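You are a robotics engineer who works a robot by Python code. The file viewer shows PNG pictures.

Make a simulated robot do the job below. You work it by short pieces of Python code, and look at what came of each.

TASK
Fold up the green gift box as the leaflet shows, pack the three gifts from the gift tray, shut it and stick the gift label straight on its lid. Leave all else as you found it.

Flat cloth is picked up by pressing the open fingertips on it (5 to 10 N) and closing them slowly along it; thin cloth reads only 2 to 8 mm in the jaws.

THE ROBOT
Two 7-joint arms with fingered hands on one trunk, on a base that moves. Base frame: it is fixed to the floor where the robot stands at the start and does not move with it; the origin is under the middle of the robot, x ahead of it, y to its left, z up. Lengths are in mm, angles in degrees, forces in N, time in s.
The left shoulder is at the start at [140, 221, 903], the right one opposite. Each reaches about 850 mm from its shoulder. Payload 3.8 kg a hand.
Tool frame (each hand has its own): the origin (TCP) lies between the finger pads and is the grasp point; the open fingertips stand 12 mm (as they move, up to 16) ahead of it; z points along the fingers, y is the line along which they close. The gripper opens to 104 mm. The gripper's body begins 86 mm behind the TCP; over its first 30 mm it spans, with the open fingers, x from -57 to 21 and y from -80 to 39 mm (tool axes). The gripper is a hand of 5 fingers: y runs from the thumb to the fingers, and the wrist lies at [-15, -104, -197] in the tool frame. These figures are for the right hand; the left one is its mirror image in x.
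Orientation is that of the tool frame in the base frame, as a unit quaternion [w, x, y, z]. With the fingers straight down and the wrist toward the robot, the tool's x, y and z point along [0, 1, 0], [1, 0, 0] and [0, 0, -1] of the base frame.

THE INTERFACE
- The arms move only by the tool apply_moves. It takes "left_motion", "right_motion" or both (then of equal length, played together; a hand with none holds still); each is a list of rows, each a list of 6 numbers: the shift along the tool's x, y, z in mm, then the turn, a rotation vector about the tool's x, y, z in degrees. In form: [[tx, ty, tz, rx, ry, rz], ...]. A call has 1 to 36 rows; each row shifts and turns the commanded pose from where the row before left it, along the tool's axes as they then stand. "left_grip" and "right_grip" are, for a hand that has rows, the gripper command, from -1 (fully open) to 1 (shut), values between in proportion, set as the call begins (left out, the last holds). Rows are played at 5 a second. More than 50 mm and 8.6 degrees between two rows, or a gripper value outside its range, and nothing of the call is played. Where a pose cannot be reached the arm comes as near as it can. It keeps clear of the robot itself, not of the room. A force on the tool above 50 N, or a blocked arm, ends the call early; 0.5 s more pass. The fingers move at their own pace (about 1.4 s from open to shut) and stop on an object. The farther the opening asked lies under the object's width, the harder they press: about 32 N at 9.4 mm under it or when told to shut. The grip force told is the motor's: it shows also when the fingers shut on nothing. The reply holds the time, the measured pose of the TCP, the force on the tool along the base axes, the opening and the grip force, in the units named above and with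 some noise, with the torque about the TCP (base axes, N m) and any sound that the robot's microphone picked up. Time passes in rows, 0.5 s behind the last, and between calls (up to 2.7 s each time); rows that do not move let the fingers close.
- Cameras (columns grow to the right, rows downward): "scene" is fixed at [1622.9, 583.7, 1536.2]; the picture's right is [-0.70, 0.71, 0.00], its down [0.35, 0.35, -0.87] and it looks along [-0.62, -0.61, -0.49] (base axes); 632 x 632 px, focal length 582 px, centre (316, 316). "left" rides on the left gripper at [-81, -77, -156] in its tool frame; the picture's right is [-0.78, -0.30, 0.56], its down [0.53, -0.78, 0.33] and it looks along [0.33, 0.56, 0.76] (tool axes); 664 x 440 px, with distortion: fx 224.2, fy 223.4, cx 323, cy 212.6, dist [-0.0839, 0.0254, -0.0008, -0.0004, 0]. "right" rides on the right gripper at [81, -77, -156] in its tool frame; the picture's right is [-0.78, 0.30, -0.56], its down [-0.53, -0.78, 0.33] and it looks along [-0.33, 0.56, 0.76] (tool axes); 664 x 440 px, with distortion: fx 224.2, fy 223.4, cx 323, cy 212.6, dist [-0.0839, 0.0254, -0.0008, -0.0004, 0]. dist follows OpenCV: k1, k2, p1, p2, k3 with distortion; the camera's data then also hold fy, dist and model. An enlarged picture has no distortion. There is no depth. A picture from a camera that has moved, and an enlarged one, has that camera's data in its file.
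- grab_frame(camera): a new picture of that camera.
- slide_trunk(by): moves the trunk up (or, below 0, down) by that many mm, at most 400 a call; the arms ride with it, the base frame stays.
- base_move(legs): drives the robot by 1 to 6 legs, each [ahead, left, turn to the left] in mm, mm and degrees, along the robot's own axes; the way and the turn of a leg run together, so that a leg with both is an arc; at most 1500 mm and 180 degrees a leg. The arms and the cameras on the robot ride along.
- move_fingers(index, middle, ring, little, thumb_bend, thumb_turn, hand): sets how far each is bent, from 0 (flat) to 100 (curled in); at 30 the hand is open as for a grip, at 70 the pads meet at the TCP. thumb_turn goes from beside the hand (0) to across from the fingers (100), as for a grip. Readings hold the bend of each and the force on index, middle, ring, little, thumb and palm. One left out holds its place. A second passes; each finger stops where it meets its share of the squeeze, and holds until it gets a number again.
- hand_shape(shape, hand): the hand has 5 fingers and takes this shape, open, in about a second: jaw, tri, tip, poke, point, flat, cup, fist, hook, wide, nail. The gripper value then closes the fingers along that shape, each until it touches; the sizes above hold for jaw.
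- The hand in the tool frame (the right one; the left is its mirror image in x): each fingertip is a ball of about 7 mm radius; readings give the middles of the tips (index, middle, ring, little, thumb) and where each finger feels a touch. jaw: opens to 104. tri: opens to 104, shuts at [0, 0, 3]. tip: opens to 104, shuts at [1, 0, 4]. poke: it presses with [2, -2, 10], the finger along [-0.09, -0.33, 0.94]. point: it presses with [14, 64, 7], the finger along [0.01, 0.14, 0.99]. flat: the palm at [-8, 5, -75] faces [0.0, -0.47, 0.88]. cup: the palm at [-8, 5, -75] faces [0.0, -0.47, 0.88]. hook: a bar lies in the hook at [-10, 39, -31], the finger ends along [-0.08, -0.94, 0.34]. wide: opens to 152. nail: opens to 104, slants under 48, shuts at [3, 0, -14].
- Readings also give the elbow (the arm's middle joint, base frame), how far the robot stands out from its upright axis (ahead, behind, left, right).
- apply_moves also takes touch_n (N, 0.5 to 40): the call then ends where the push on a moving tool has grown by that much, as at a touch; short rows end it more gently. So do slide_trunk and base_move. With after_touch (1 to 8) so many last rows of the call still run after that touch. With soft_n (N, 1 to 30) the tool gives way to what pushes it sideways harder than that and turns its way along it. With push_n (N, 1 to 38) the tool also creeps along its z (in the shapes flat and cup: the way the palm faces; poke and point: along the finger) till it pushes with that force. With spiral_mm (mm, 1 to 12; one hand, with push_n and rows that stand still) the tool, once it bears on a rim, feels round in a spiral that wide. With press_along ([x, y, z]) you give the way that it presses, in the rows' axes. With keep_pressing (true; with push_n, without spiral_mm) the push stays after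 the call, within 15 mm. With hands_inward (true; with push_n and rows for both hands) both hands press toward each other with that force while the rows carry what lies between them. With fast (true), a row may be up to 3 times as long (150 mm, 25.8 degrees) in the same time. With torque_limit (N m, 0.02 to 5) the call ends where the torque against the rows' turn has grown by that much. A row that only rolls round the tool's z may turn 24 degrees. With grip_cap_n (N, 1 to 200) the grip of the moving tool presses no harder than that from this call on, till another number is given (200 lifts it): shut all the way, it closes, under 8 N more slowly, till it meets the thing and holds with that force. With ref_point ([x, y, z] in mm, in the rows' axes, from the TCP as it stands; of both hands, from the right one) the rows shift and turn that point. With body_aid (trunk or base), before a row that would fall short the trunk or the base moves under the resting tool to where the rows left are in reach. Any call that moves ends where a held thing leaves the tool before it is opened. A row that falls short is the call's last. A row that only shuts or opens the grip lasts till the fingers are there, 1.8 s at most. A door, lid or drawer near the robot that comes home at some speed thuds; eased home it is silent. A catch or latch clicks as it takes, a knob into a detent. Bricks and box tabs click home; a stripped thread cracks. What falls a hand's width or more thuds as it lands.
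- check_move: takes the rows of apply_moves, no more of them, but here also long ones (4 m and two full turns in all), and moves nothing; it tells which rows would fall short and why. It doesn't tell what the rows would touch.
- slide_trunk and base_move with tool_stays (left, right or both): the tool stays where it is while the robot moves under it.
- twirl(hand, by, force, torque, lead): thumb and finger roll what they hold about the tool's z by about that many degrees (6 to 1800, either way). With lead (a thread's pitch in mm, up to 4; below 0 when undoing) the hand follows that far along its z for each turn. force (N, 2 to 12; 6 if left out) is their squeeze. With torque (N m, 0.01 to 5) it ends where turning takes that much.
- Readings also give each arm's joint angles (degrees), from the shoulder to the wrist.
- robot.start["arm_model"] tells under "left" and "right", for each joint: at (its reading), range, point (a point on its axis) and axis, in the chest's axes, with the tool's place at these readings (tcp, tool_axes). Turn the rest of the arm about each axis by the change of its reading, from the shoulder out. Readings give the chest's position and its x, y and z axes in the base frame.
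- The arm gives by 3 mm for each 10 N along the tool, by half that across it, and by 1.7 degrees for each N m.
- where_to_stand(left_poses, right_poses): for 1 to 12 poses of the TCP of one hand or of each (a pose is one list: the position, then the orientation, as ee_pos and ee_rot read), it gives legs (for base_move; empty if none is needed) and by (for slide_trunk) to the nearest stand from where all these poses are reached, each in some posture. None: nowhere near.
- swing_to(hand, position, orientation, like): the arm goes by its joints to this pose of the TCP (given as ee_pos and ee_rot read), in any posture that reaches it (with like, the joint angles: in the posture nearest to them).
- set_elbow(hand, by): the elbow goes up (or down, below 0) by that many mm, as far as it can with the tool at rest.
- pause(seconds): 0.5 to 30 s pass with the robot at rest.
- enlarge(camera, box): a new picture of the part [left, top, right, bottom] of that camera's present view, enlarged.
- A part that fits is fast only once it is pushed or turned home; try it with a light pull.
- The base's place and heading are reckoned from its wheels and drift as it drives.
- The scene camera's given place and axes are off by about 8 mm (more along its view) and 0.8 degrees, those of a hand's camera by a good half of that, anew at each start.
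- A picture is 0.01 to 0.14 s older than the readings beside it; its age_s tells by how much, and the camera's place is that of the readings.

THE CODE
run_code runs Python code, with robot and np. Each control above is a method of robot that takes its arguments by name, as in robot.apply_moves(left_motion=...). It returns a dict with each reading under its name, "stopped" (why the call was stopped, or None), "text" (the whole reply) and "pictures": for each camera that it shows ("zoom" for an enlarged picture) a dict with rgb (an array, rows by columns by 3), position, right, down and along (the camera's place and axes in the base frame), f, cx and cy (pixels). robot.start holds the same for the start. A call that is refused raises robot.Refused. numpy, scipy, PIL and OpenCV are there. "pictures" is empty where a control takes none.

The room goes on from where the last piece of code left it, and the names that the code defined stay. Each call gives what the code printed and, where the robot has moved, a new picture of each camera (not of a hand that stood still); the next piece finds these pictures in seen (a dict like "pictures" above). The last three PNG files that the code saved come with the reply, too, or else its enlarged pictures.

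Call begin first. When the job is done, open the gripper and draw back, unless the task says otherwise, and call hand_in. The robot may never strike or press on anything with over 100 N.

Request:
begin()

```text
The code runs in /workdir/runs/start0.
time: 0.0
left_ee_pos: [564.4, 120.0, 1090.4]
left_ee_rot: [0.0, 0.707, 0.707, 0.0]
left_ft_force: [0.0, -0.3, -0.1]
left_wrist_torque: [0.02, 0.02, 0.01]
left_opening: 103.5
left_finger_force: 0.0
left_shape: jaw
left_bend: [30.0, 30.0, 30.0, 30.0, 30.0, 97.0]
left_finger forces: [0.1, 0.0, 0.1, 0.0, 0.1, 0.0]
left_fingertips: [[-6.3, 58.2, 3.1], [10.8, 59.4, 3.9], [28.2, 60.0, 0.3], [43.0, 56.8, -19.3], [0.0, -58.7, 2.0]]
left_joint angles: [147.3, 28.9, -59.8, 81.5, 78.8, -115.2, 48.4]
left_elbow: [367.1, 339.7, 1048.2]
right_ee_pos: [522.8, -323.4, 1105.7]
right_ee_rot: [0.001, 0.707, 0.707, 0.0]
right_ft_force: [0.2, 0.5, 0.7]
right_wrist_torque: [0.0, -0.01, 0.0]
right_opening: 103.4
right_finger_force: 0.1
right_shape: jaw
right_bend: [30.0, 30.0, 30.0, 30.0, 30.0, 97.0]
right_finger forces: [0.1, 0.1, 0.0, 0.0, 0.0, 0.1]
right_fingertips: [[6.0, 57.6, 2.5], [-11.5, 59.6, 3.1], [-27.4, 58.6, -0.1], [-43.9, 57.0, -18.4], [0.0, -58.3, 2.5]]
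right_joint angles: [155.1, 56.1, -65.1, 83.8, 87.4, -115.2, 27.2]
right_elbow: [276.1, -446.4, 1025.4]
trunk travel left (down, up): [-25.0, 431.0]
robot x, y, heading: [-0.6, 1.7, 0.2]
stands out: [641.0, 316.0, 419.0, 520.0]
chest position: [104.3, -0.5, 922.6]
chest axes: [[0.8861, 0.0, -0.4635], [0.0, 1.0, 0.0], [0.4635, 0.0, 0.8861]]
at 0 s; pictures: scene, right, left
```

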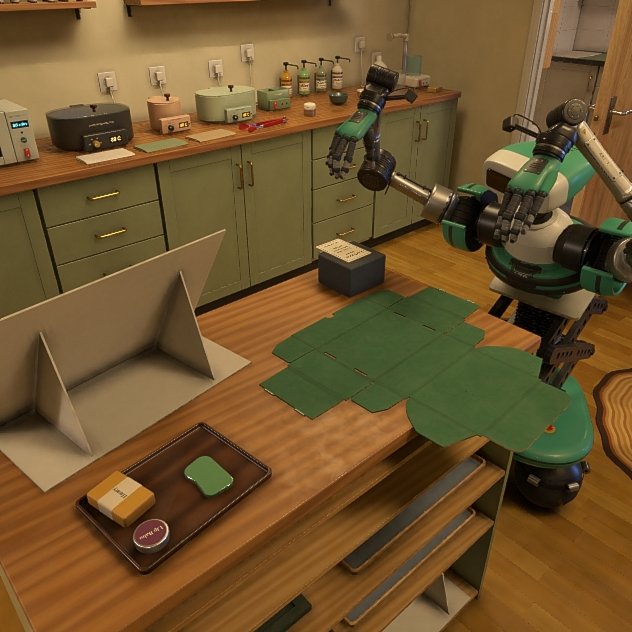

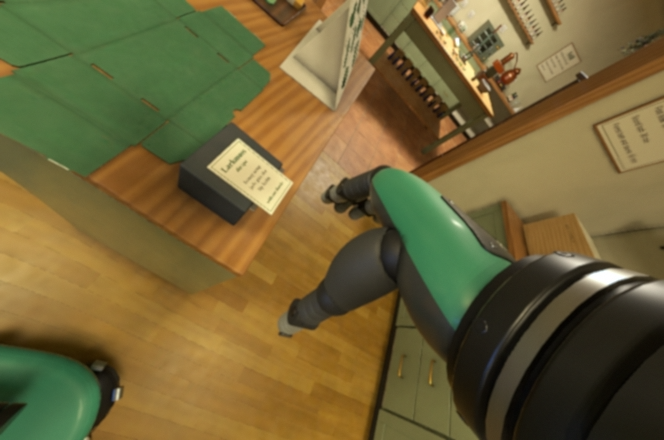

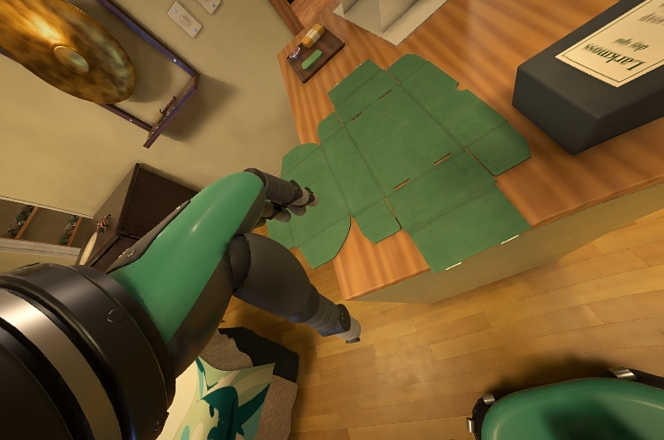

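```python
print(robot.start.keys())
print({k:(v if k!='rgb' else v.shape) for k,v in robot.start['pictures']['left'].items()})
print(robot.start['arm_model'])
r=robot.enlarge(camera='scene',box=[240,220,590,470])
r=robot.enlarge(camera='scene',box=[60,400,290,600])
r=robot.enlarge(camera='right',box=[160,0,420,240])
print({k:(v if k!='rgb' else v.shape) for k,v in r['pictures']['zoom'].items()})
```

```text
dict_keys(['stopped', 'text', 'time', 'left_ee_pos', 'left_ee_rot', 'left_ft_force', 'left_wrist_torque', 'left_opening', 'left_finger_force', 'left_shape', 'left_bend', 'left_finger forces', 'left_fingertips', 'left_joint angles', 'left_elbow', 'right_ee_pos', 'right_ee_rot', 'right_ft_force', 'right_wrist_torque', 'right_opening', 'right_finger_force', 'right_shape', 'right_bend', 'right_finger forces', 'right_fingertips', 'right_joint angles', 'right_elbow', 'trunk travel left (down, up)', 'robot x, y, heading', 'stands out', 'chest position', 'chest axes', 'pictures', 'arm_model'])
{'position': array([ 487.8,   38.1, 1246.8]), 'right': array([-0.2976, -0.7756, -0.5566]), 'down': array([-0.7765,  0.5358, -0.3316]), 'along': array([ 0.5554,  0.3336, -0.7618]), 'f': 224.2, 'cx': 323.0, 'cy': 212.6, 'fy': 223.4, 'dist': array([-0.0839,  0.0254, -0.0008, -0.0004,  0.    ]), 'model': 'radial', 'age_s': 0.042, 'rgb': (440, 664, 3)}
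{'left': {'at': [147.3, 28.86, -59.78, 81.48, 78.8, -115.17, 48.41], 'range': [[-66.0, 170.0], [-23.0, 147.0], [-147.0, 147.0], [2.0, 144.0], [-164.0, 164.0], [-115.0, 115.0], [-172.0, 172.0]], 'point': [[39.5, 152.1, 0.1], [39.5, 221.1, 0.1], [81.0, 263.4, 64.7], [171.7, 339.7, 233.8], [173.2, 286.1, 328.7], [145.0, 135.2, 490.5], [194.7, 135.2, 466.9]], 'axis': [[0.0, -1.0, 0.0], [-0.8417, 0.0, 0.5399], [-0.4729, -0.4827, -0.7371], [0.8585, -0.4408, -0.262], [0.1262, 0.6768, -0.7252], [-0.3208, -0.6639, -0.6755], [-0.9033, -0.0001, 0.4291]], 'slides': [False, False, False, False, False, False, False], 'tcp': [329.0, 120.2, 364.0], 'tool_axes': [[-0.0001, 1.0, -0.0001], [0.8863, 0.0002, 0.4631], [0.4631, 0.0, -0.8863]]}, 'right': {'at': [155.08, 56.13, -65.12, 83.83, 87.4, -115.17, 27.19], 'range': [[-66.0, 170.0], [-23.0, 147.0], [-147.0, 147.0], [2.0, 144.0], [-164.0, 164.0], [-115.0, 115.0], [-172.0, 172.0]], 'point': [[39.5, -152.0, 0.1], [39.5, -221.1, 0.1], [60.1, -293.8, 44.4], [106.1, -448.6, 173.2], [109.1, -431.2, 280.8], [100.4, -338.9, 483.7], [150.1, -338.9, 460.1]], 'axis': [[0.0, -1.0, 0.0], [0.9071, 0.0, -0.4209], [0.2346, -0.8303, 0.5056], [-0.9699, -0.2345, 0.065], [-0.039, 0.4135, 0.9097], [0.196, -0.8895, 0.4128], [0.9034, 0.0001, -0.4288]], 'slides': [False, False, False, False, False, False, False], 'tcp': [284.4, -323.9, 357.3], 'tool_axes': [[-0.0001, 1.0, 0.0], [0.8861, 0.0, 0.4634], [0.4634, 0.0001, -0.8861]]}}
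{'position': array([ 443. , -243.5, 1261.4]), 'right': array([ 0.2958, -0.7755,  0.5578]), 'down': array([-0.7771, -0.5349, -0.3316]), 'along': array([ 0.5555, -0.3354, -0.7609]), 'f': 384.3, 'cx': 392.6, 'cy': 391.2, 'age_s': 0.036, 'rgb': (441, 664, 3)}
at 0 s; pictures: 002_zoom.png, 003_zoom.png, 004_zoom.png
```

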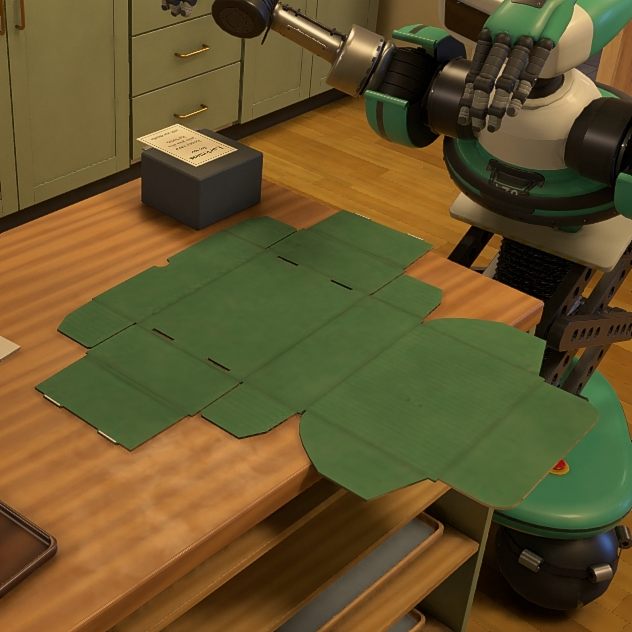

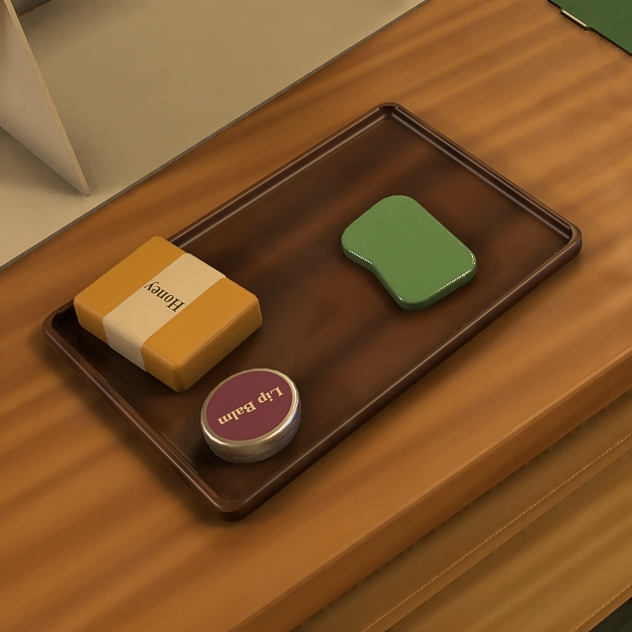

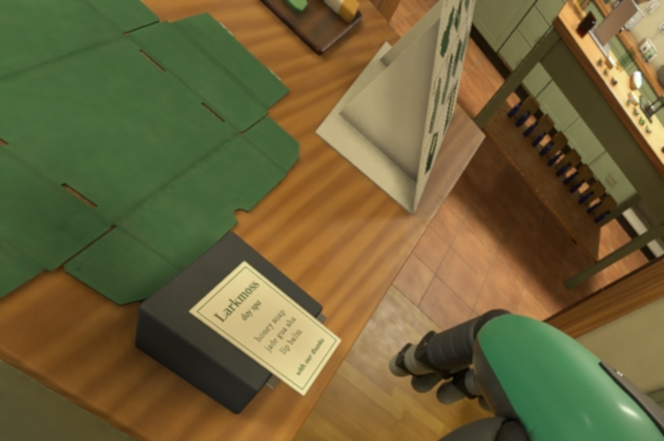

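```python
import numpy as np, cv2
from scipy.spatial.transform import Rotation as Rot
from PIL import Image, ImageDraw
np.set_printoptions(precision=1,suppress=True,linewidth=150)
def ray(p,uv):
    u,v=uv
    if 'dist' in p and p.get('dist') is not None:
        K=np.array([[p['f'],0,p['cx']],[0,p.get('fy',p['f']),p['cy']],[0,0,1]])
        x,y=cv2.undistortPointsIter(np.array([[[u,v]]],float),K,np.array(p['dist']),None,None,(cv2.TERM_CRITERIA_COUNT|cv2.TERM_CRITERIA_EPS,100,1e-9))[0,0]
    else:
        x=(u-p['cx'])/p['f'];y=(v-p['cy'])/p['f']
    d=x*np.array(p['right'])+y*np.array(p['down'])+np.array(p['along'])
    return np.array(p['position'],float),d/np.linalg.norm(d)
def proj(p,P):
    P=np.atleast_2d(np.array(P,float))-np.array(p['position'])
    z=P@np.array(p['along']);x=P@np.array(p['right'])/z;y=P@np.array(p['down'])/z
    if 'dist' in p and p.get('dist') is not None:
        k1,k2,p1,p2,k3=p['dist'];r2=x*x+y*y;rad=1+k1*r2+k2*r2**2+k3*r2**3
        x,y=x*rad+2*p1*x*y+p2*(r2+2*x*x),y*rad+p1*(r2+2*y*y)+2*p2*x*y
        return np.c_[x*p['f']+p['cx'],y*p.get('fy',p['f'])+p['cy']]
    return np.c_[x*p['f']+p['cx'],y*p['f']+p['cy']]
def onz(p,uv,z):
    o,d=ray(p,uv);return o+d*(z-o[2])/d[2]
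def tri(*obs):
    A=np.zeros((3,3));b=np.zeros(3);rs=[]
    for p,uv in obs:
        o,d=ray(p,uv);M=np.eye(3)-np.outer(d,d);A+=M;b+=M@o;rs.append((o,M))
    X=np.linalg.solve(A,b)
    return X,np.array([np.linalg.norm(M@(X-o)) for o,M in rs])
S0=robot.start['pictures']
print(tri((S0['left'],(343,299)),(S0['scene'],(541,337))))
print(tri((S0['left'],(432,273)),(S0['scene'],(479,305))))
print(tri((S0['left'],(531,227)),(S0['scene'],(429,287)),(S0['right'],(86,177))))
print(tri((S0['left'],(574,152)),(S0['right'],(234,224))))
for uv in [(240,275),(374,68)]:
    print(onz(S0['right'],uv,850))
```

```text
(array([569.5, 203.3, 910.1]), array([4.2, 4.2]))
(array([548.9,  54.9, 917.9]), array([12.2, 12.2]))
(array([542.5, -77.4, 907.7]), array([14.7, 17.8,  6.1]))
(array([ 662.8, -271.9,  700. ]), array([2., 2.]))
[ 529.1 -319.   850. ]
[1601.6 -405.   850. ]
at 0 s; pictures: none, as the robot has not moved
```

```python
sc=S0['scene']
for n,uv,z in [('counter foot',(210,308),0),('counter foot2',(385,241),0),('counter top edge',(0,192),900),('ctop2',(461,93),900),('tbl',(541,337),905),('tbl',(0,560),905),('tblfront',(140,632),905),('tblback',(200,315),905),('easel base',(250,363),905),('easel base',(45,491),905),('easel base',(0,447),905),('tray',(203,423),915),('tray',(271,473),915),('tray',(143,573),915),('tray',(76,503),915),('block',(351,296),905),('block',(384,282),905),('block',(319,282),905),('lid',(520,452),905),('lid',(571,398),905),('leg',(478,598),0)]:
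    print(n,onz(sc,uv,z))
for uv in [(240,275),(374,68),(90,176)]:
    print(onz(S0['right'],uv,905))
for uv in [(392,326),(369,438)]:
    print(onz(S0['right'],uv,0))
```

```text
counter foot [   33.4 -1792.8     0. ]
counter foot2 [-1398.8 -1712.8     0. ]
counter top edge [  971.3 -1631.4   900. ]
ctop2 [-2088.9 -1666.8   900. ]
tbl [565.  197.5 905. ]
tbl [1555.   -43.2  905. ]
tblfront [1480.8  167.   905. ]
tblback [1004.6 -382.4  905. ]
easel base [1048.5 -158.6  905. ]
easel base [1465.5 -117.   905. ]
easel base [1475.7 -258.5  905. ]
tray [1223.7  -67.4  915. ]
tray [1220.6   96.1  915. ]
tray [1441.2  110.1  915. ]
tray [1447.4  -53.6  915. ]
block [ 703.1 -204.6  905. ]
block [ 590.7 -196.   905. ]
block [ 702.4 -309.8  905. ]
lid [912.3 331.4 905. ]
lid [722.6 329.6 905. ]
leg [539.6 175.4   0. ]
[ 517.6 -308.9  905. ]
[1446.7 -383.4  905. ]
[540.7 -76.8 905. ]
[  847.4 -1677.4     0. ]
[  164.6 -1616.5     0. ]
at 0 s; pictures: none, as the robot has not moved
```

```python
ST={'r':robot.start}
def upd(r):
    ST['r']=r;return r
def q2R(q): return Rot.from_quat([q[1],q[2],q[3],q[0]]).as_matrix()
def R2q(R):
    x,y,z,w=Rot.from_matrix(R).as_quat();return [float(w),float(x),float(y),float(z)]
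def pose(h):
    r=ST['r'];return np.array(r[h+'_ee_pos'],float),q2R(r[h+'_ee_rot'])
def unit(v):
    v=np.array(v,float);return v/np.linalg.norm(v)
def Rzy(z,y):
    z=unit(z);y=np.array(y,float);y=unit(y-z*(y@z));return np.c_[np.cross(y,z),y,z]
def rv(ax,deg): return Rot.from_rotvec(unit(ax)*np.radians(deg)).as_matrix()
def rows_path(p0,R0,poses):
    rows=[]
    for p,R in poses:
        rows.append([float(a) for a in np.r_[R0.T@(np.array(p)-p0),np.degrees(Rot.from_matrix(R0.T@R).as_rotvec())]]);p0,R0=np.array(p,float),R
    return rows
def interp(p0,R0,p1,R1,n):
    w=Rot.from_matrix(R0.T@R1).as_rotvec()
    return [(p0+(np.array(p1)-p0)*k/n,R0@Rot.from_rotvec(w*k/n).as_matrix()) for k in range(1,n+1)]
def nsteps(p0,R0,p1,R1,st=40,sa=8):
    return max(1,int(np.ceil(np.linalg.norm(np.array(p1)-p0)/st)),int(np.ceil(np.degrees(Rot.from_matrix(R0.T@R1).magnitude())/sa)))
def show(r=None,hs=('left','right')):
    r=r or ST['r']
    s='t=%.1f stopped=%s'%(r['time'],r['stopped'])
    for h in hs:
        R=q2R(r[h+'_ee_rot'])
        s+='\n %s p=%s z=%s y=%s F=%s open=%s gf=%s ff=%s'%(h,np.array(r[h+'_ee_pos']),np.round(R[:,2],2).tolist(),np.round(R[:,1],2).tolist(),np.array(r[h+'_ft_force']),r[h+'_opening'],r[h+'_finger_force'],np.array(r[h+'_finger forces']))
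    for l in r['text'].split('\n'):
        if any(k in l.lower() for k in ['sound','click','heard','short','thud']): s+='\n  >> '+l
    print(s)
r=upd(robot.slide_trunk(by=300));print(r['text'])
```

```text
time: 4.1
left_ee_pos: [566.2, 120.3, 1390.5]
left_ee_rot: [0.001, 0.707, 0.707, 0.001]
left_ft_force: [0.0, -0.5, -0.2]
left_wrist_torque: [0.02, -0.03, 0.0]
left_opening: 103.5
left_finger_force: 0.1
left_shape: jaw
left_bend: [30.0, 30.0, 30.0, 30.0, 30.0, 97.0]
left_finger forces: [0.0, 0.0, 0.0, 0.1, 0.0, 0.1]
left_fingertips: [[-6.3, 58.2, 3.1], [10.8, 59.4, 3.9], [28.2, 60.0, 0.3], [43.0, 56.8, -19.3], [0.0, -58.7, 2.0]]
left_joint angles: [107.4, 16.2, -46.2, 63.8, 52.0, -110.0, 32.1]
left_elbow: [297.4, 282.3, 1341.1]
right_ee_pos: [524.0, -324.8, 1403.7]
right_ee_rot: [0.002, 0.707, 0.707, -0.002]
right_ft_force: [-1.1, -0.4, 0.1]
right_wrist_torque: [-0.02, 0.0, 0.0]
right_opening: 103.4
right_finger_force: 0.2
right_shape: jaw
right_bend: [30.0, 30.0, 30.0, 30.0, 30.0, 97.0]
right_finger forces: [0.0, 0.0, 0.1, 0.0, 0.0, 0.1]
right_fingertips: [[6.0, 57.6, 2.5], [-11.5, 59.6, 3.1], [-27.4, 58.6, -0.1], [-43.9, 57.0, -18.4], [0.0, -58.3, 2.5]]
right_joint angles: [107.6, 41.7, -43.4, 70.4, 61.9, -112.2, 16.1]
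right_elbow: [243.1, -401.2, 1331.1]
trunk travel left (down, up): [-325.0, 131.0]
robot x, y, heading: [-0.5, 1.7, 0.2]
stands out: [643.0, 316.0, 361.0, 475.0]
chest position: [-14.7, 0.1, 1252.6]
chest axes: [[0.9988, 0.0, -0.0489], [0.0, 1.0, 0.0001], [0.0489, -0.0001, 0.9988]]
at 4 s; pictures: scene, right, left
```

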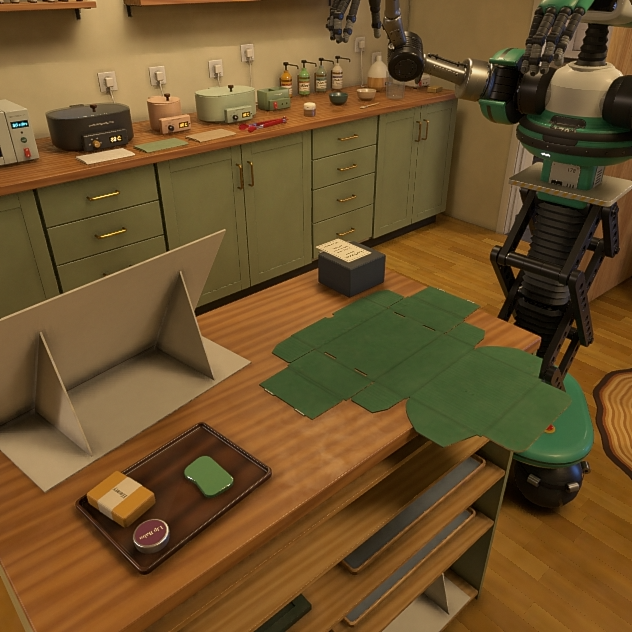

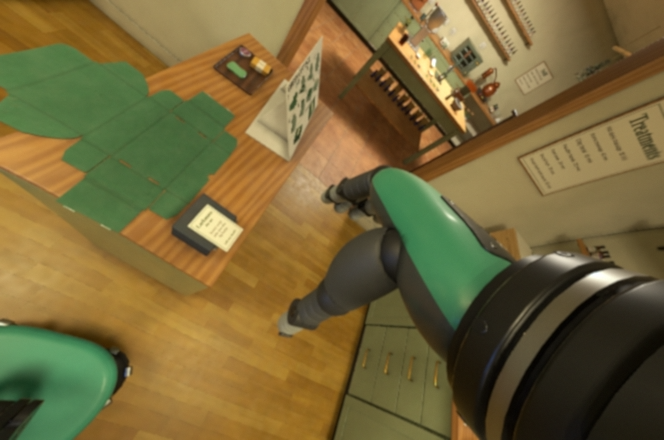

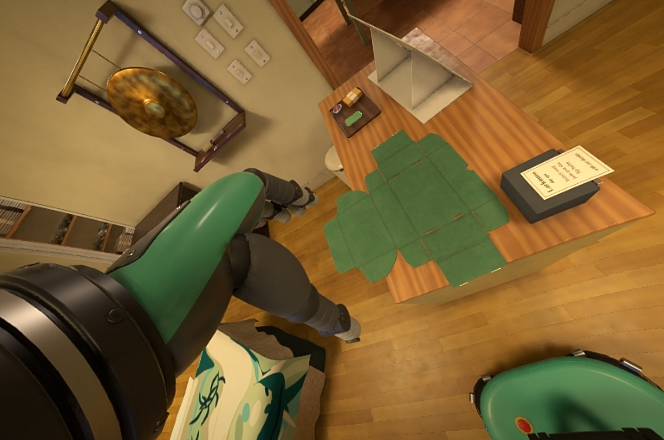

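```python
V={}
V['L1']=robot.grab_frame(camera='left')['pictures']['left']
V['L1z']=robot.enlarge(camera='left',box=[310,120,550,300])['pictures']['zoom']
V['R1']=robot.grab_frame(camera='right')['pictures']['right']
V['R1z']=robot.enlarge(camera='right',box=[0,30,260,260])['pictures']['zoom']
r=upd(robot.base_move(legs=[[0,-900,0],[900,0,0],[0,0,90]]));print(r['text'])
```

```text
time: 21.3
left_ee_pos: [801.8, -342.6, 1391.3]
left_ee_rot: [0.0, 0.006, 1.0, 0.002]
left_ft_force: [0.2, -0.2, 0.3]
left_wrist_torque: [0.05, 0.0, -0.04]
left_opening: 103.5
left_finger_force: 0.1
left_shape: jaw
left_bend: [30.0, 30.0, 30.0, 30.0, 30.0, 97.0]
left_finger forces: [0.0, 0.0, 0.0, 0.0, 0.1, 0.0]
left_fingertips: [[-6.3, 58.2, 3.1], [10.8, 59.4, 3.9], [28.2, 60.0, 0.3], [43.0, 56.8, -19.3], [0.0, -58.7, 2.0]]
left_joint angles: [107.6, 16.2, -46.2, 63.7, 52.0, -110.0, 32.1]
left_elbow: [634.3, -610.6, 1344.6]
right_ee_pos: [1245.0, -390.0, 1404.9]
right_ee_rot: [0.0, 0.006, 1.0, -0.002]
right_ft_force: [0.9, 0.2, 0.1]
right_wrist_torque: [-0.03, 0.0, 0.0]
right_opening: 103.4
right_finger_force: 0.2
right_shape: jaw
right_bend: [30.0, 30.0, 30.0, 30.0, 30.0, 97.0]
right_finger forces: [0.0, 0.0, 0.1, 0.1, 0.0, 0.0]
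right_fingertips: [[6.0, 57.6, 2.5], [-11.5, 59.6, 3.1], [-27.4, 58.6, -0.1], [-43.9, 57.0, -18.4], [0.0, -58.3, 2.5]]
right_joint angles: [107.8, 41.5, -43.4, 69.9, 62.1, -112.4, 16.1]
right_elbow: [1316.7, -672.7, 1331.7]
trunk travel left (down, up): [-323.0, 133.0]
robot x, y, heading: [918.0, -911.4, 89.3]
stands out: [641.0, 371.0, 361.0, 474.0]
chest position: [915.3, -925.1, 1252.3]
chest axes: [[0.0126, 0.9988, -0.0483], [-0.9999, 0.0126, 0.0003], [0.0009, 0.0483, 0.9988]]
at 21 s; pictures: scene, right, left, 008_zoom.png, 010_zoom.png
```

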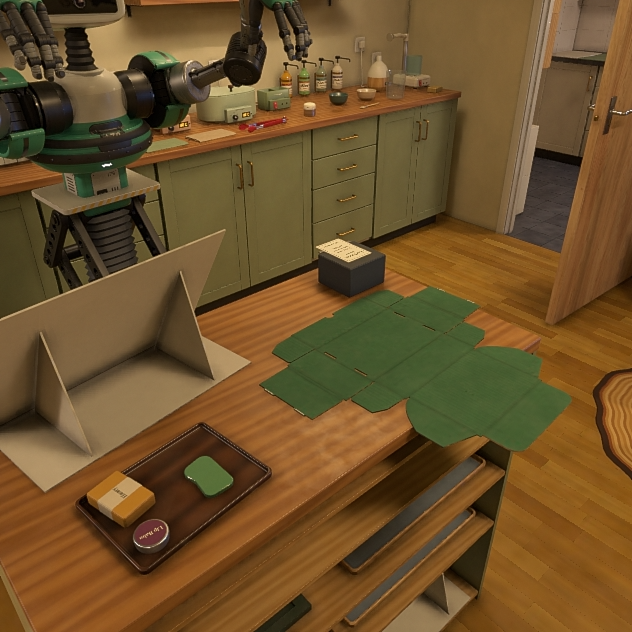

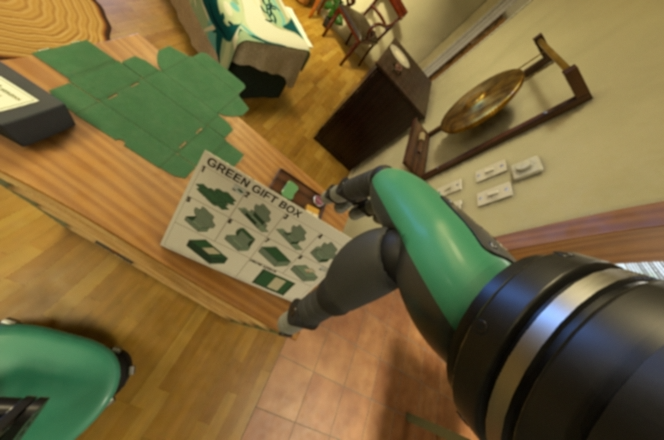

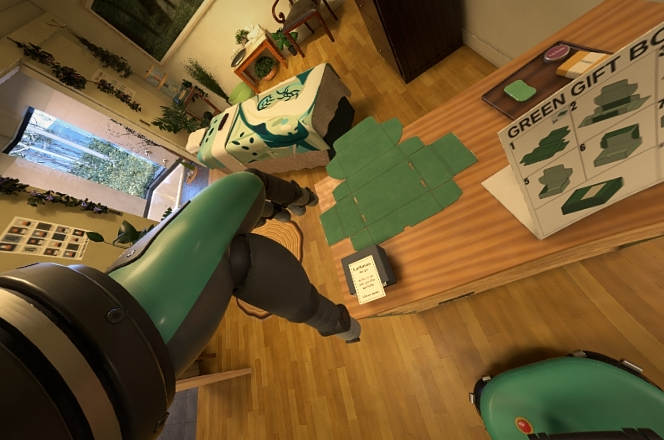

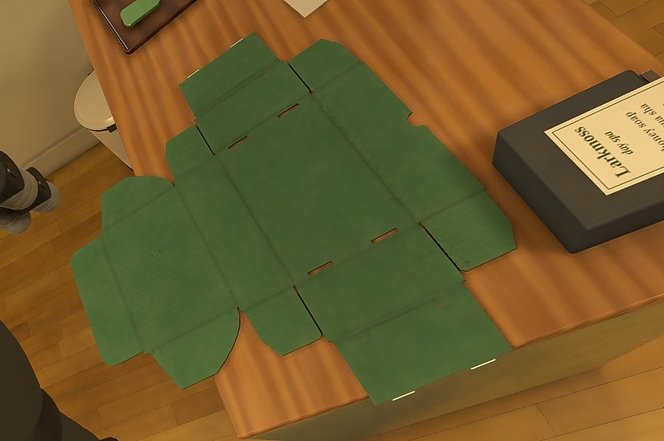

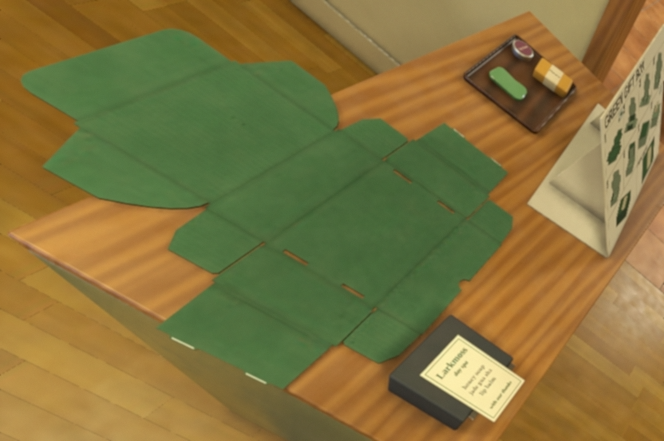

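```python
r=upd(robot.base_move(legs=[[-150,-200,0]]));show()
```

```text
t=24.0 stopped=None
 left p=[ 996.7 -495.9 1391.6] z=[0.0, 0.0, -1.0] y=[0.01, 1.0, 0.0] F=[-0.9  0.9  0.2] open=103.5 gf=0.0 ff=[0. 0. 0. 0. 0. 0.]
 right p=[1441.2 -542.6 1405.1] z=[-0.0, -0.0, -1.0] y=[0.01, 1.0, -0.0] F=[ 1.2 -1.2 -0.5] open=103.4 gf=0.0 ff=[0.  0.1 0.  0.  0.  0.1]
at 24 s; pictures: scene, right, left
```

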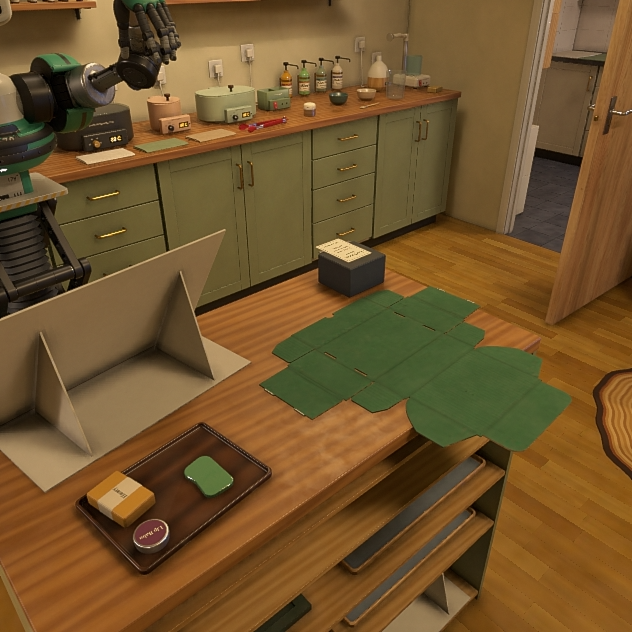

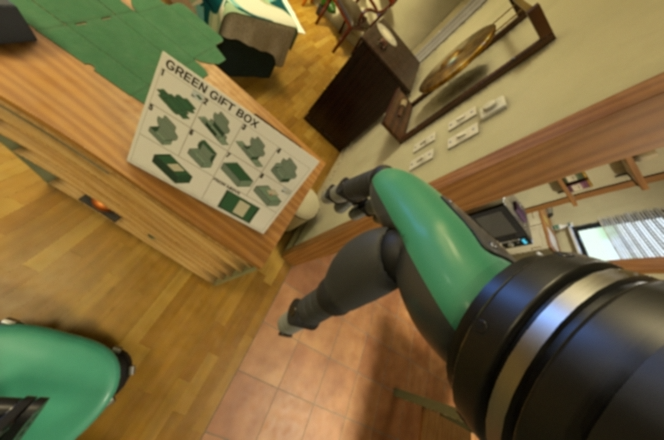

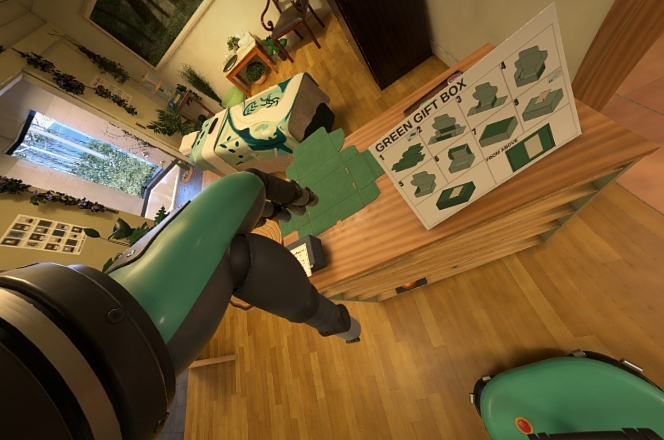

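```python
L=seen['left'];Rr=seen['right']
C=[]
for a,b in [((368,149),(163,51)),((555,2),(319,160)),((581,134),(263,233)),((428,229),(127,161))]:
    X,e=tri((L,a),(Rr,b));print(X,e);C.append(X)
LEAF=np.array(C)
r=upd(robot.slide_trunk(by=-200));show()
def rect(p,O,U,Vv,w,h,s):
    # O origin, U,V unit vectors; w,h mm; s px/mm
    uu,vv=np.meshgrid(np.arange(int(w*s))/s,np.arange(int(h*s))/s)
    P=np.array(O)[None]+uu.reshape(-1,1)*np.array(U)[None]+vv.reshape(-1,1)*np.array(Vv)[None]
    m=proj(p,P).reshape(uu.shape+(2,)).astype(np.float32)
    return cv2.remap(p['rgb'],m[...,0],m[...,1],cv2.INTER_CUBIC)
def zoomat(cam,P,margin=10):
    p=robot.grab_frame(camera=cam)['pictures'][cam]
    m=proj(p,P);H,W=p['rgb'].shape[:2]
    b=[max(0,m[:,0].min()-margin),max(0,m[:,1].min()-margin),min(W,m[:,0].max()+margin),min(H,m[:,1].max()+margin)]
    return robot.enlarge(camera=cam,box=[int(a) for a in b])['pictures']['zoom']
U=LEAF[1]-LEAF[0];W_=LEAF[3]-LEAF[0]
for k,(a,b) in enumerate([(0,.52),(.48,1)]):
    O=LEAF[0]+a*U
    z=zoomat('left',[O,LEAF[0]+b*U,O+W_,LEAF[0]+b*U+W_],3)
    im=rect(z,O,unit(U),unit(W_),np.linalg.norm(U)*(b-a),np.linalg.norm(W_),3.5)
    Image.fromarray(im).save('leaf%d.png'%k)
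```

```text
[1069.1 -214.4 1157.8] [1.5 1.5]
[1470.1 -206.  1165.5] [0.1 0.1]
[1478.  -344.8  910.9] [0.9 0.9]
[1077.1 -359.5  908.9] [3.6 3.6]
t=27.0 stopped=None
 left p=[ 995.7 -497.5 1195.3] z=[0.0, 0.01, -1.0] y=[0.01, 1.0, 0.01] F=[ 0.4 -0.2 -0.7] open=103.5 gf=0.0 ff=[0.1 0.1 0.  0.  0.  0. ]
 right p=[1439.7 -543.7 1208.1] z=[0.0, 0.0, -1.0] y=[0.01, 1.0, 0.0] F=[ 0.2 -0.3  0.1] open=103.4 gf=0.0 ff=[0.  0.  0.1 0.  0.1 0. ]
at 27 s; pictures: scene, right, left, leaf0.png, leaf1.png
```

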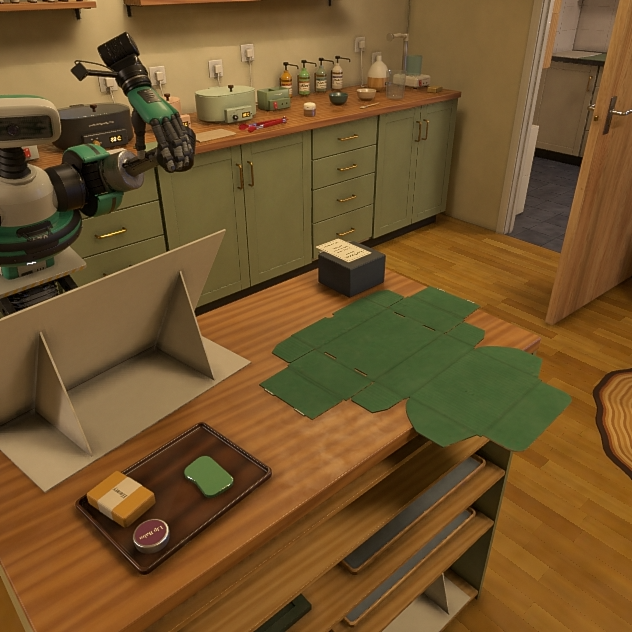

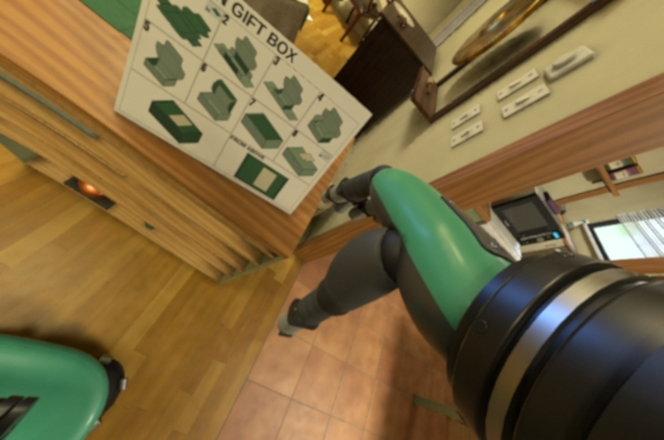

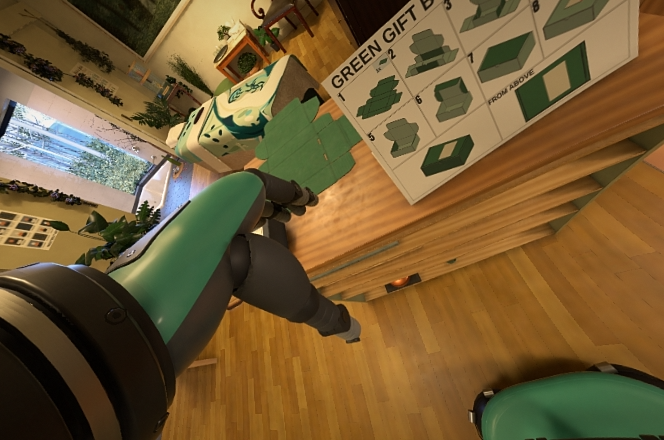

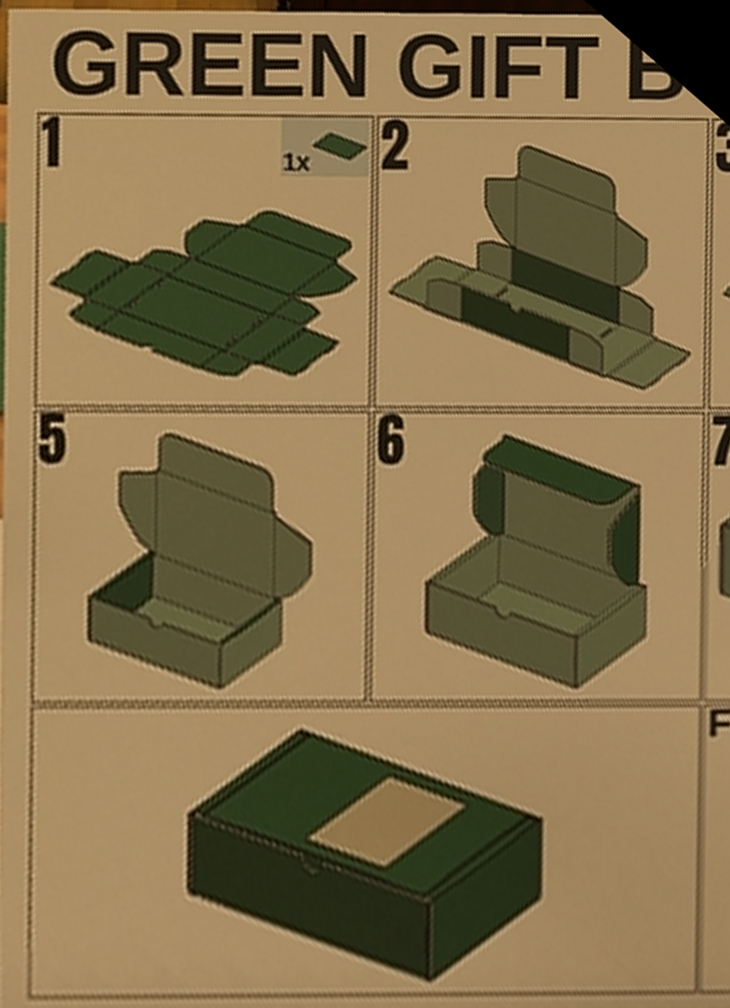

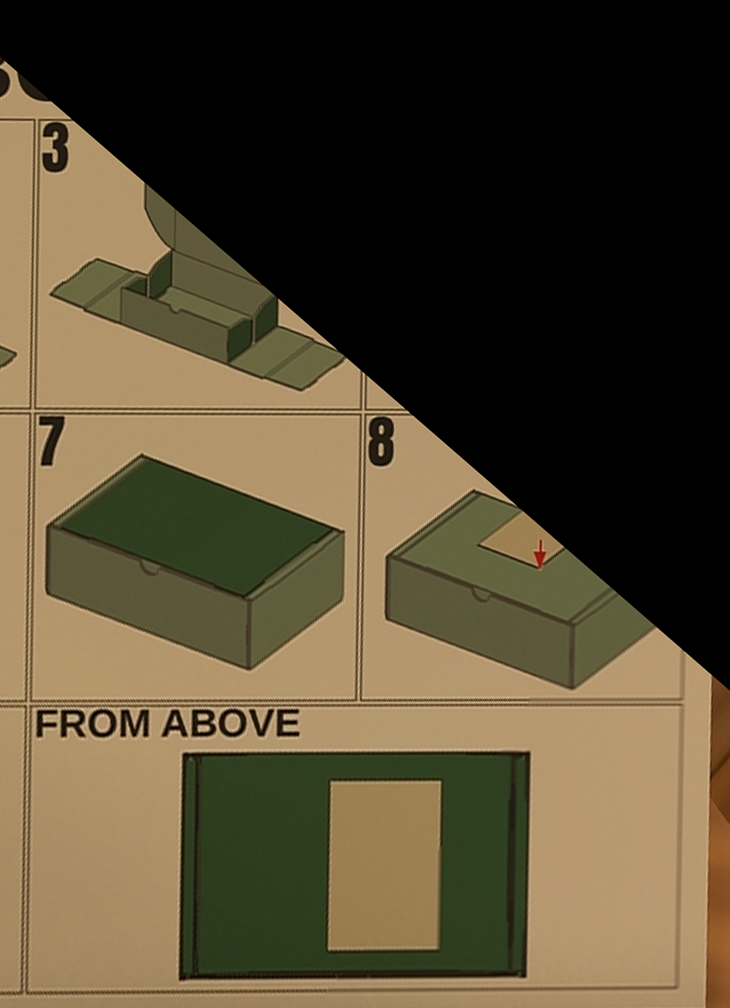

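```python
r=upd(robot.slide_trunk(by=200));show()
def leafpart(a,b,c,d,name,s=5):
    O=LEAF[0]+a*U+c*W_
    z=zoomat('left',[O,O+(b-a)*U,O+(d-c)*W_,O+(b-a)*U+(d-c)*W_],2)
    im=rect(z,O,unit(U),unit(W_),np.linalg.norm(U)*(b-a),np.linalg.norm(W_)*(d-c),s)
    Image.fromarray(im).save(name)
leafpart(.48,1.02,-0.02,.45,'leaf0.png')
leafpart(.48,1.02,.38,1.02,'leaf1.png')
leafpart(0,.52,.1,.72,'leaf2.png')
```

```text
t=30.1 stopped=None
 left p=[ 996.7 -494.7 1389.1] z=[-0.0, 0.0, -1.0] y=[0.01, 1.0, 0.0] F=[-0.1  1.4 -0.3] open=103.5 gf=0.0 ff=[0.  0.  0.1 0.  0.1 0. ]
 right p=[1440.1 -541.6 1403.6] z=[-0.0, -0.01, -1.0] y=[0.01, 1.0, -0.01] F=[-0.1  0.7  0.2] open=103.4 gf=0.0 ff=[0.1 0.  0.  0.1 0.  0.1]
at 30 s; pictures: scene, right, left, leaf0.png, leaf1.png, leaf2.png
```

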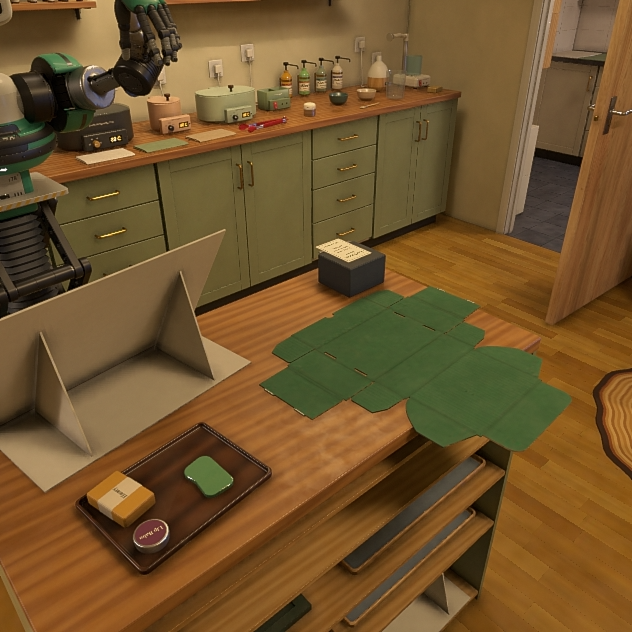

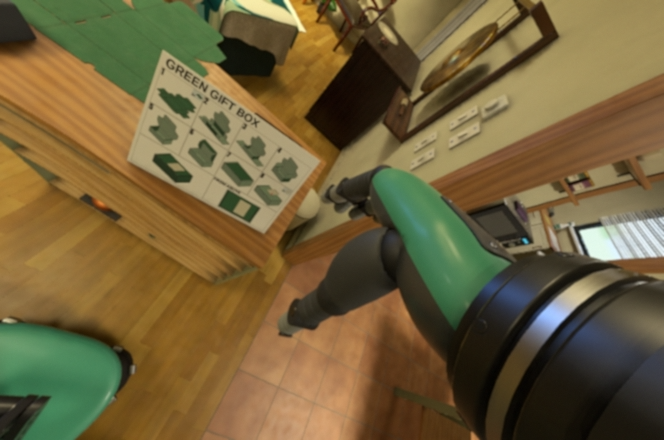

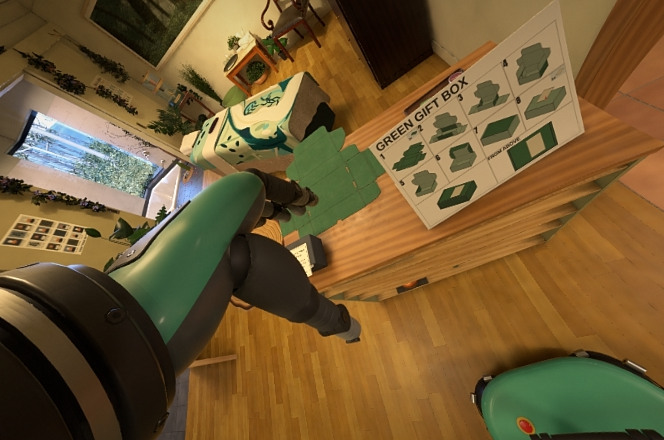

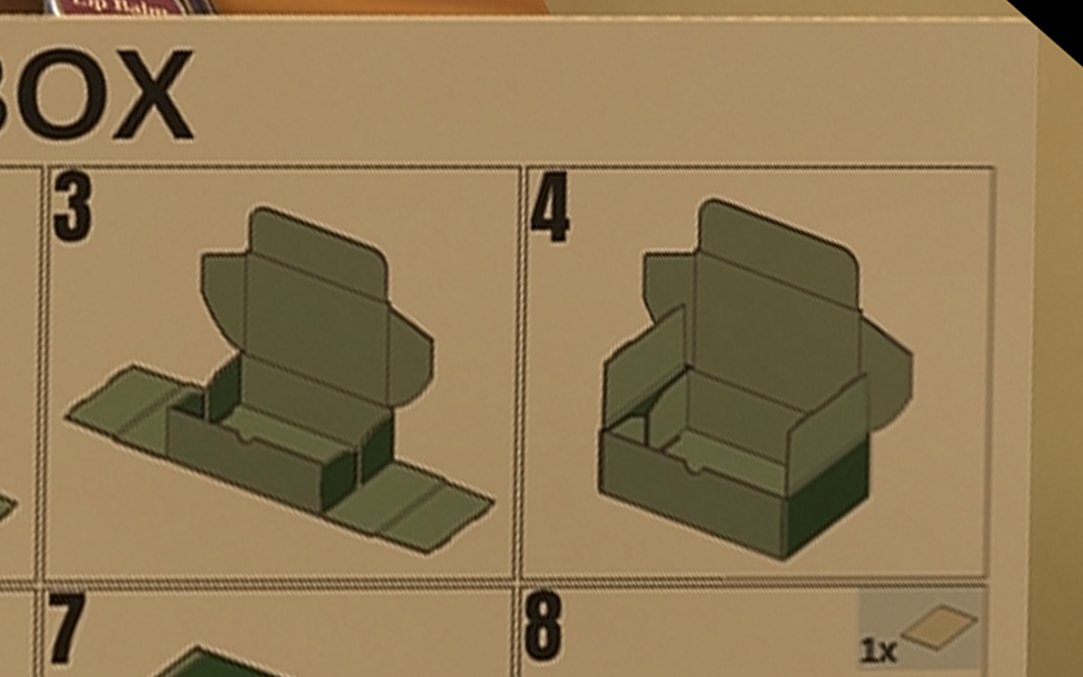

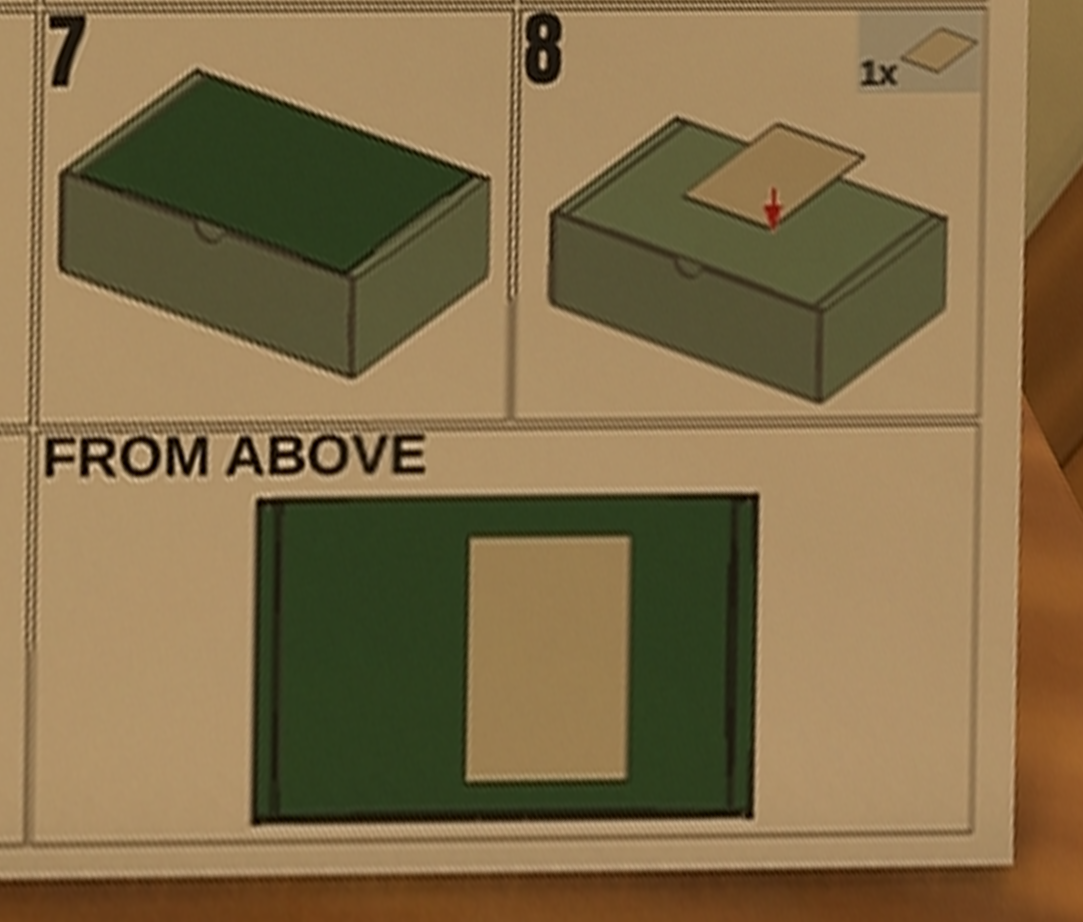

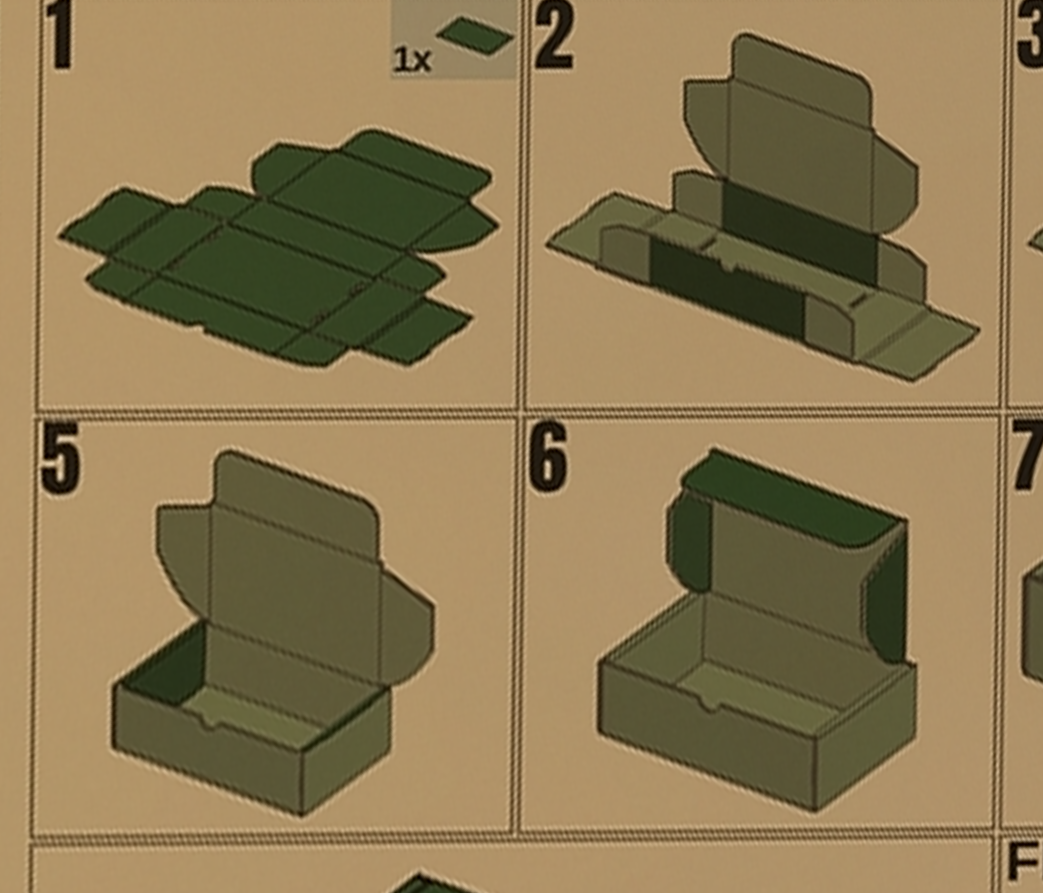

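```python
r=upd(robot.base_move(legs=[[0,330,0],[230,0,0]]));show();print(r['robot x, y, heading'])
def topview(p,z,x0,x1,y0,y1,s=2,grid=50,name=None):
    im=rect(p,[x0,y1,z],[1,0,0],[0,-1,0],x1-x0,y1-y0,s)
    I=Image.fromarray(im);d=ImageDraw.Draw(I)
    if grid:
        for x in range(int(np.ceil(x0/grid))*grid,int(x1),grid):
            d.line([((x-x0)*s,0),((x-x0)*s,8)],fill=(255,255,0));d.text(((x-x0)*s+2,8),str(x),fill=(255,255,0))
            for y in range(int(np.ceil(y0/grid))*grid,int(y1),grid):
                u,v=(x-x0)*s,(y1-y)*s;d.line([(u-2,v),(u+2,v)],fill=(255,255,0));d.line([(u,v-2),(u,v+2)],fill=(255,255,0))
        for y in range(int(np.ceil(y0/grid))*grid,int(y1),grid):
            d.text((2,(y1-y)*s-5),str(y),fill=(255,255,0))
    if name:I.save(name)
    return I
z=zoomat('left',[[500,-350,908],[1100,-350,908],[1100,380,908],[500,380,908]],0)
topview(z,908,480,1120,-400,400,1.4,50,'top0.png')
topview(V['L1z'],908,480,1120,-400,400,1.4,50,'top1.png')
```

```text
t=34.5 stopped=None
 left p=[ 672.2 -255.3 1391. ] z=[0.0, 0.0, -1.0] y=[0.01, 1.0, 0.0] F=[-0.8  0.3 -0.2] open=103.5 gf=0.1 ff=[0. 0. 0. 0. 0. 0.]
 right p=[1115.6 -303.2 1406.1] z=[-0.0, -0.01, -1.0] y=[0.01, 1.0, -0.01] F=[ 0.5  0.2 -0.3] open=103.4 gf=0.1 ff=[0.  0.  0.1 0.1 0.  0. ]
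[788.5, -824.0, 89.6]
at 35 s; pictures: scene, right, left, top0.png, top1.png
```

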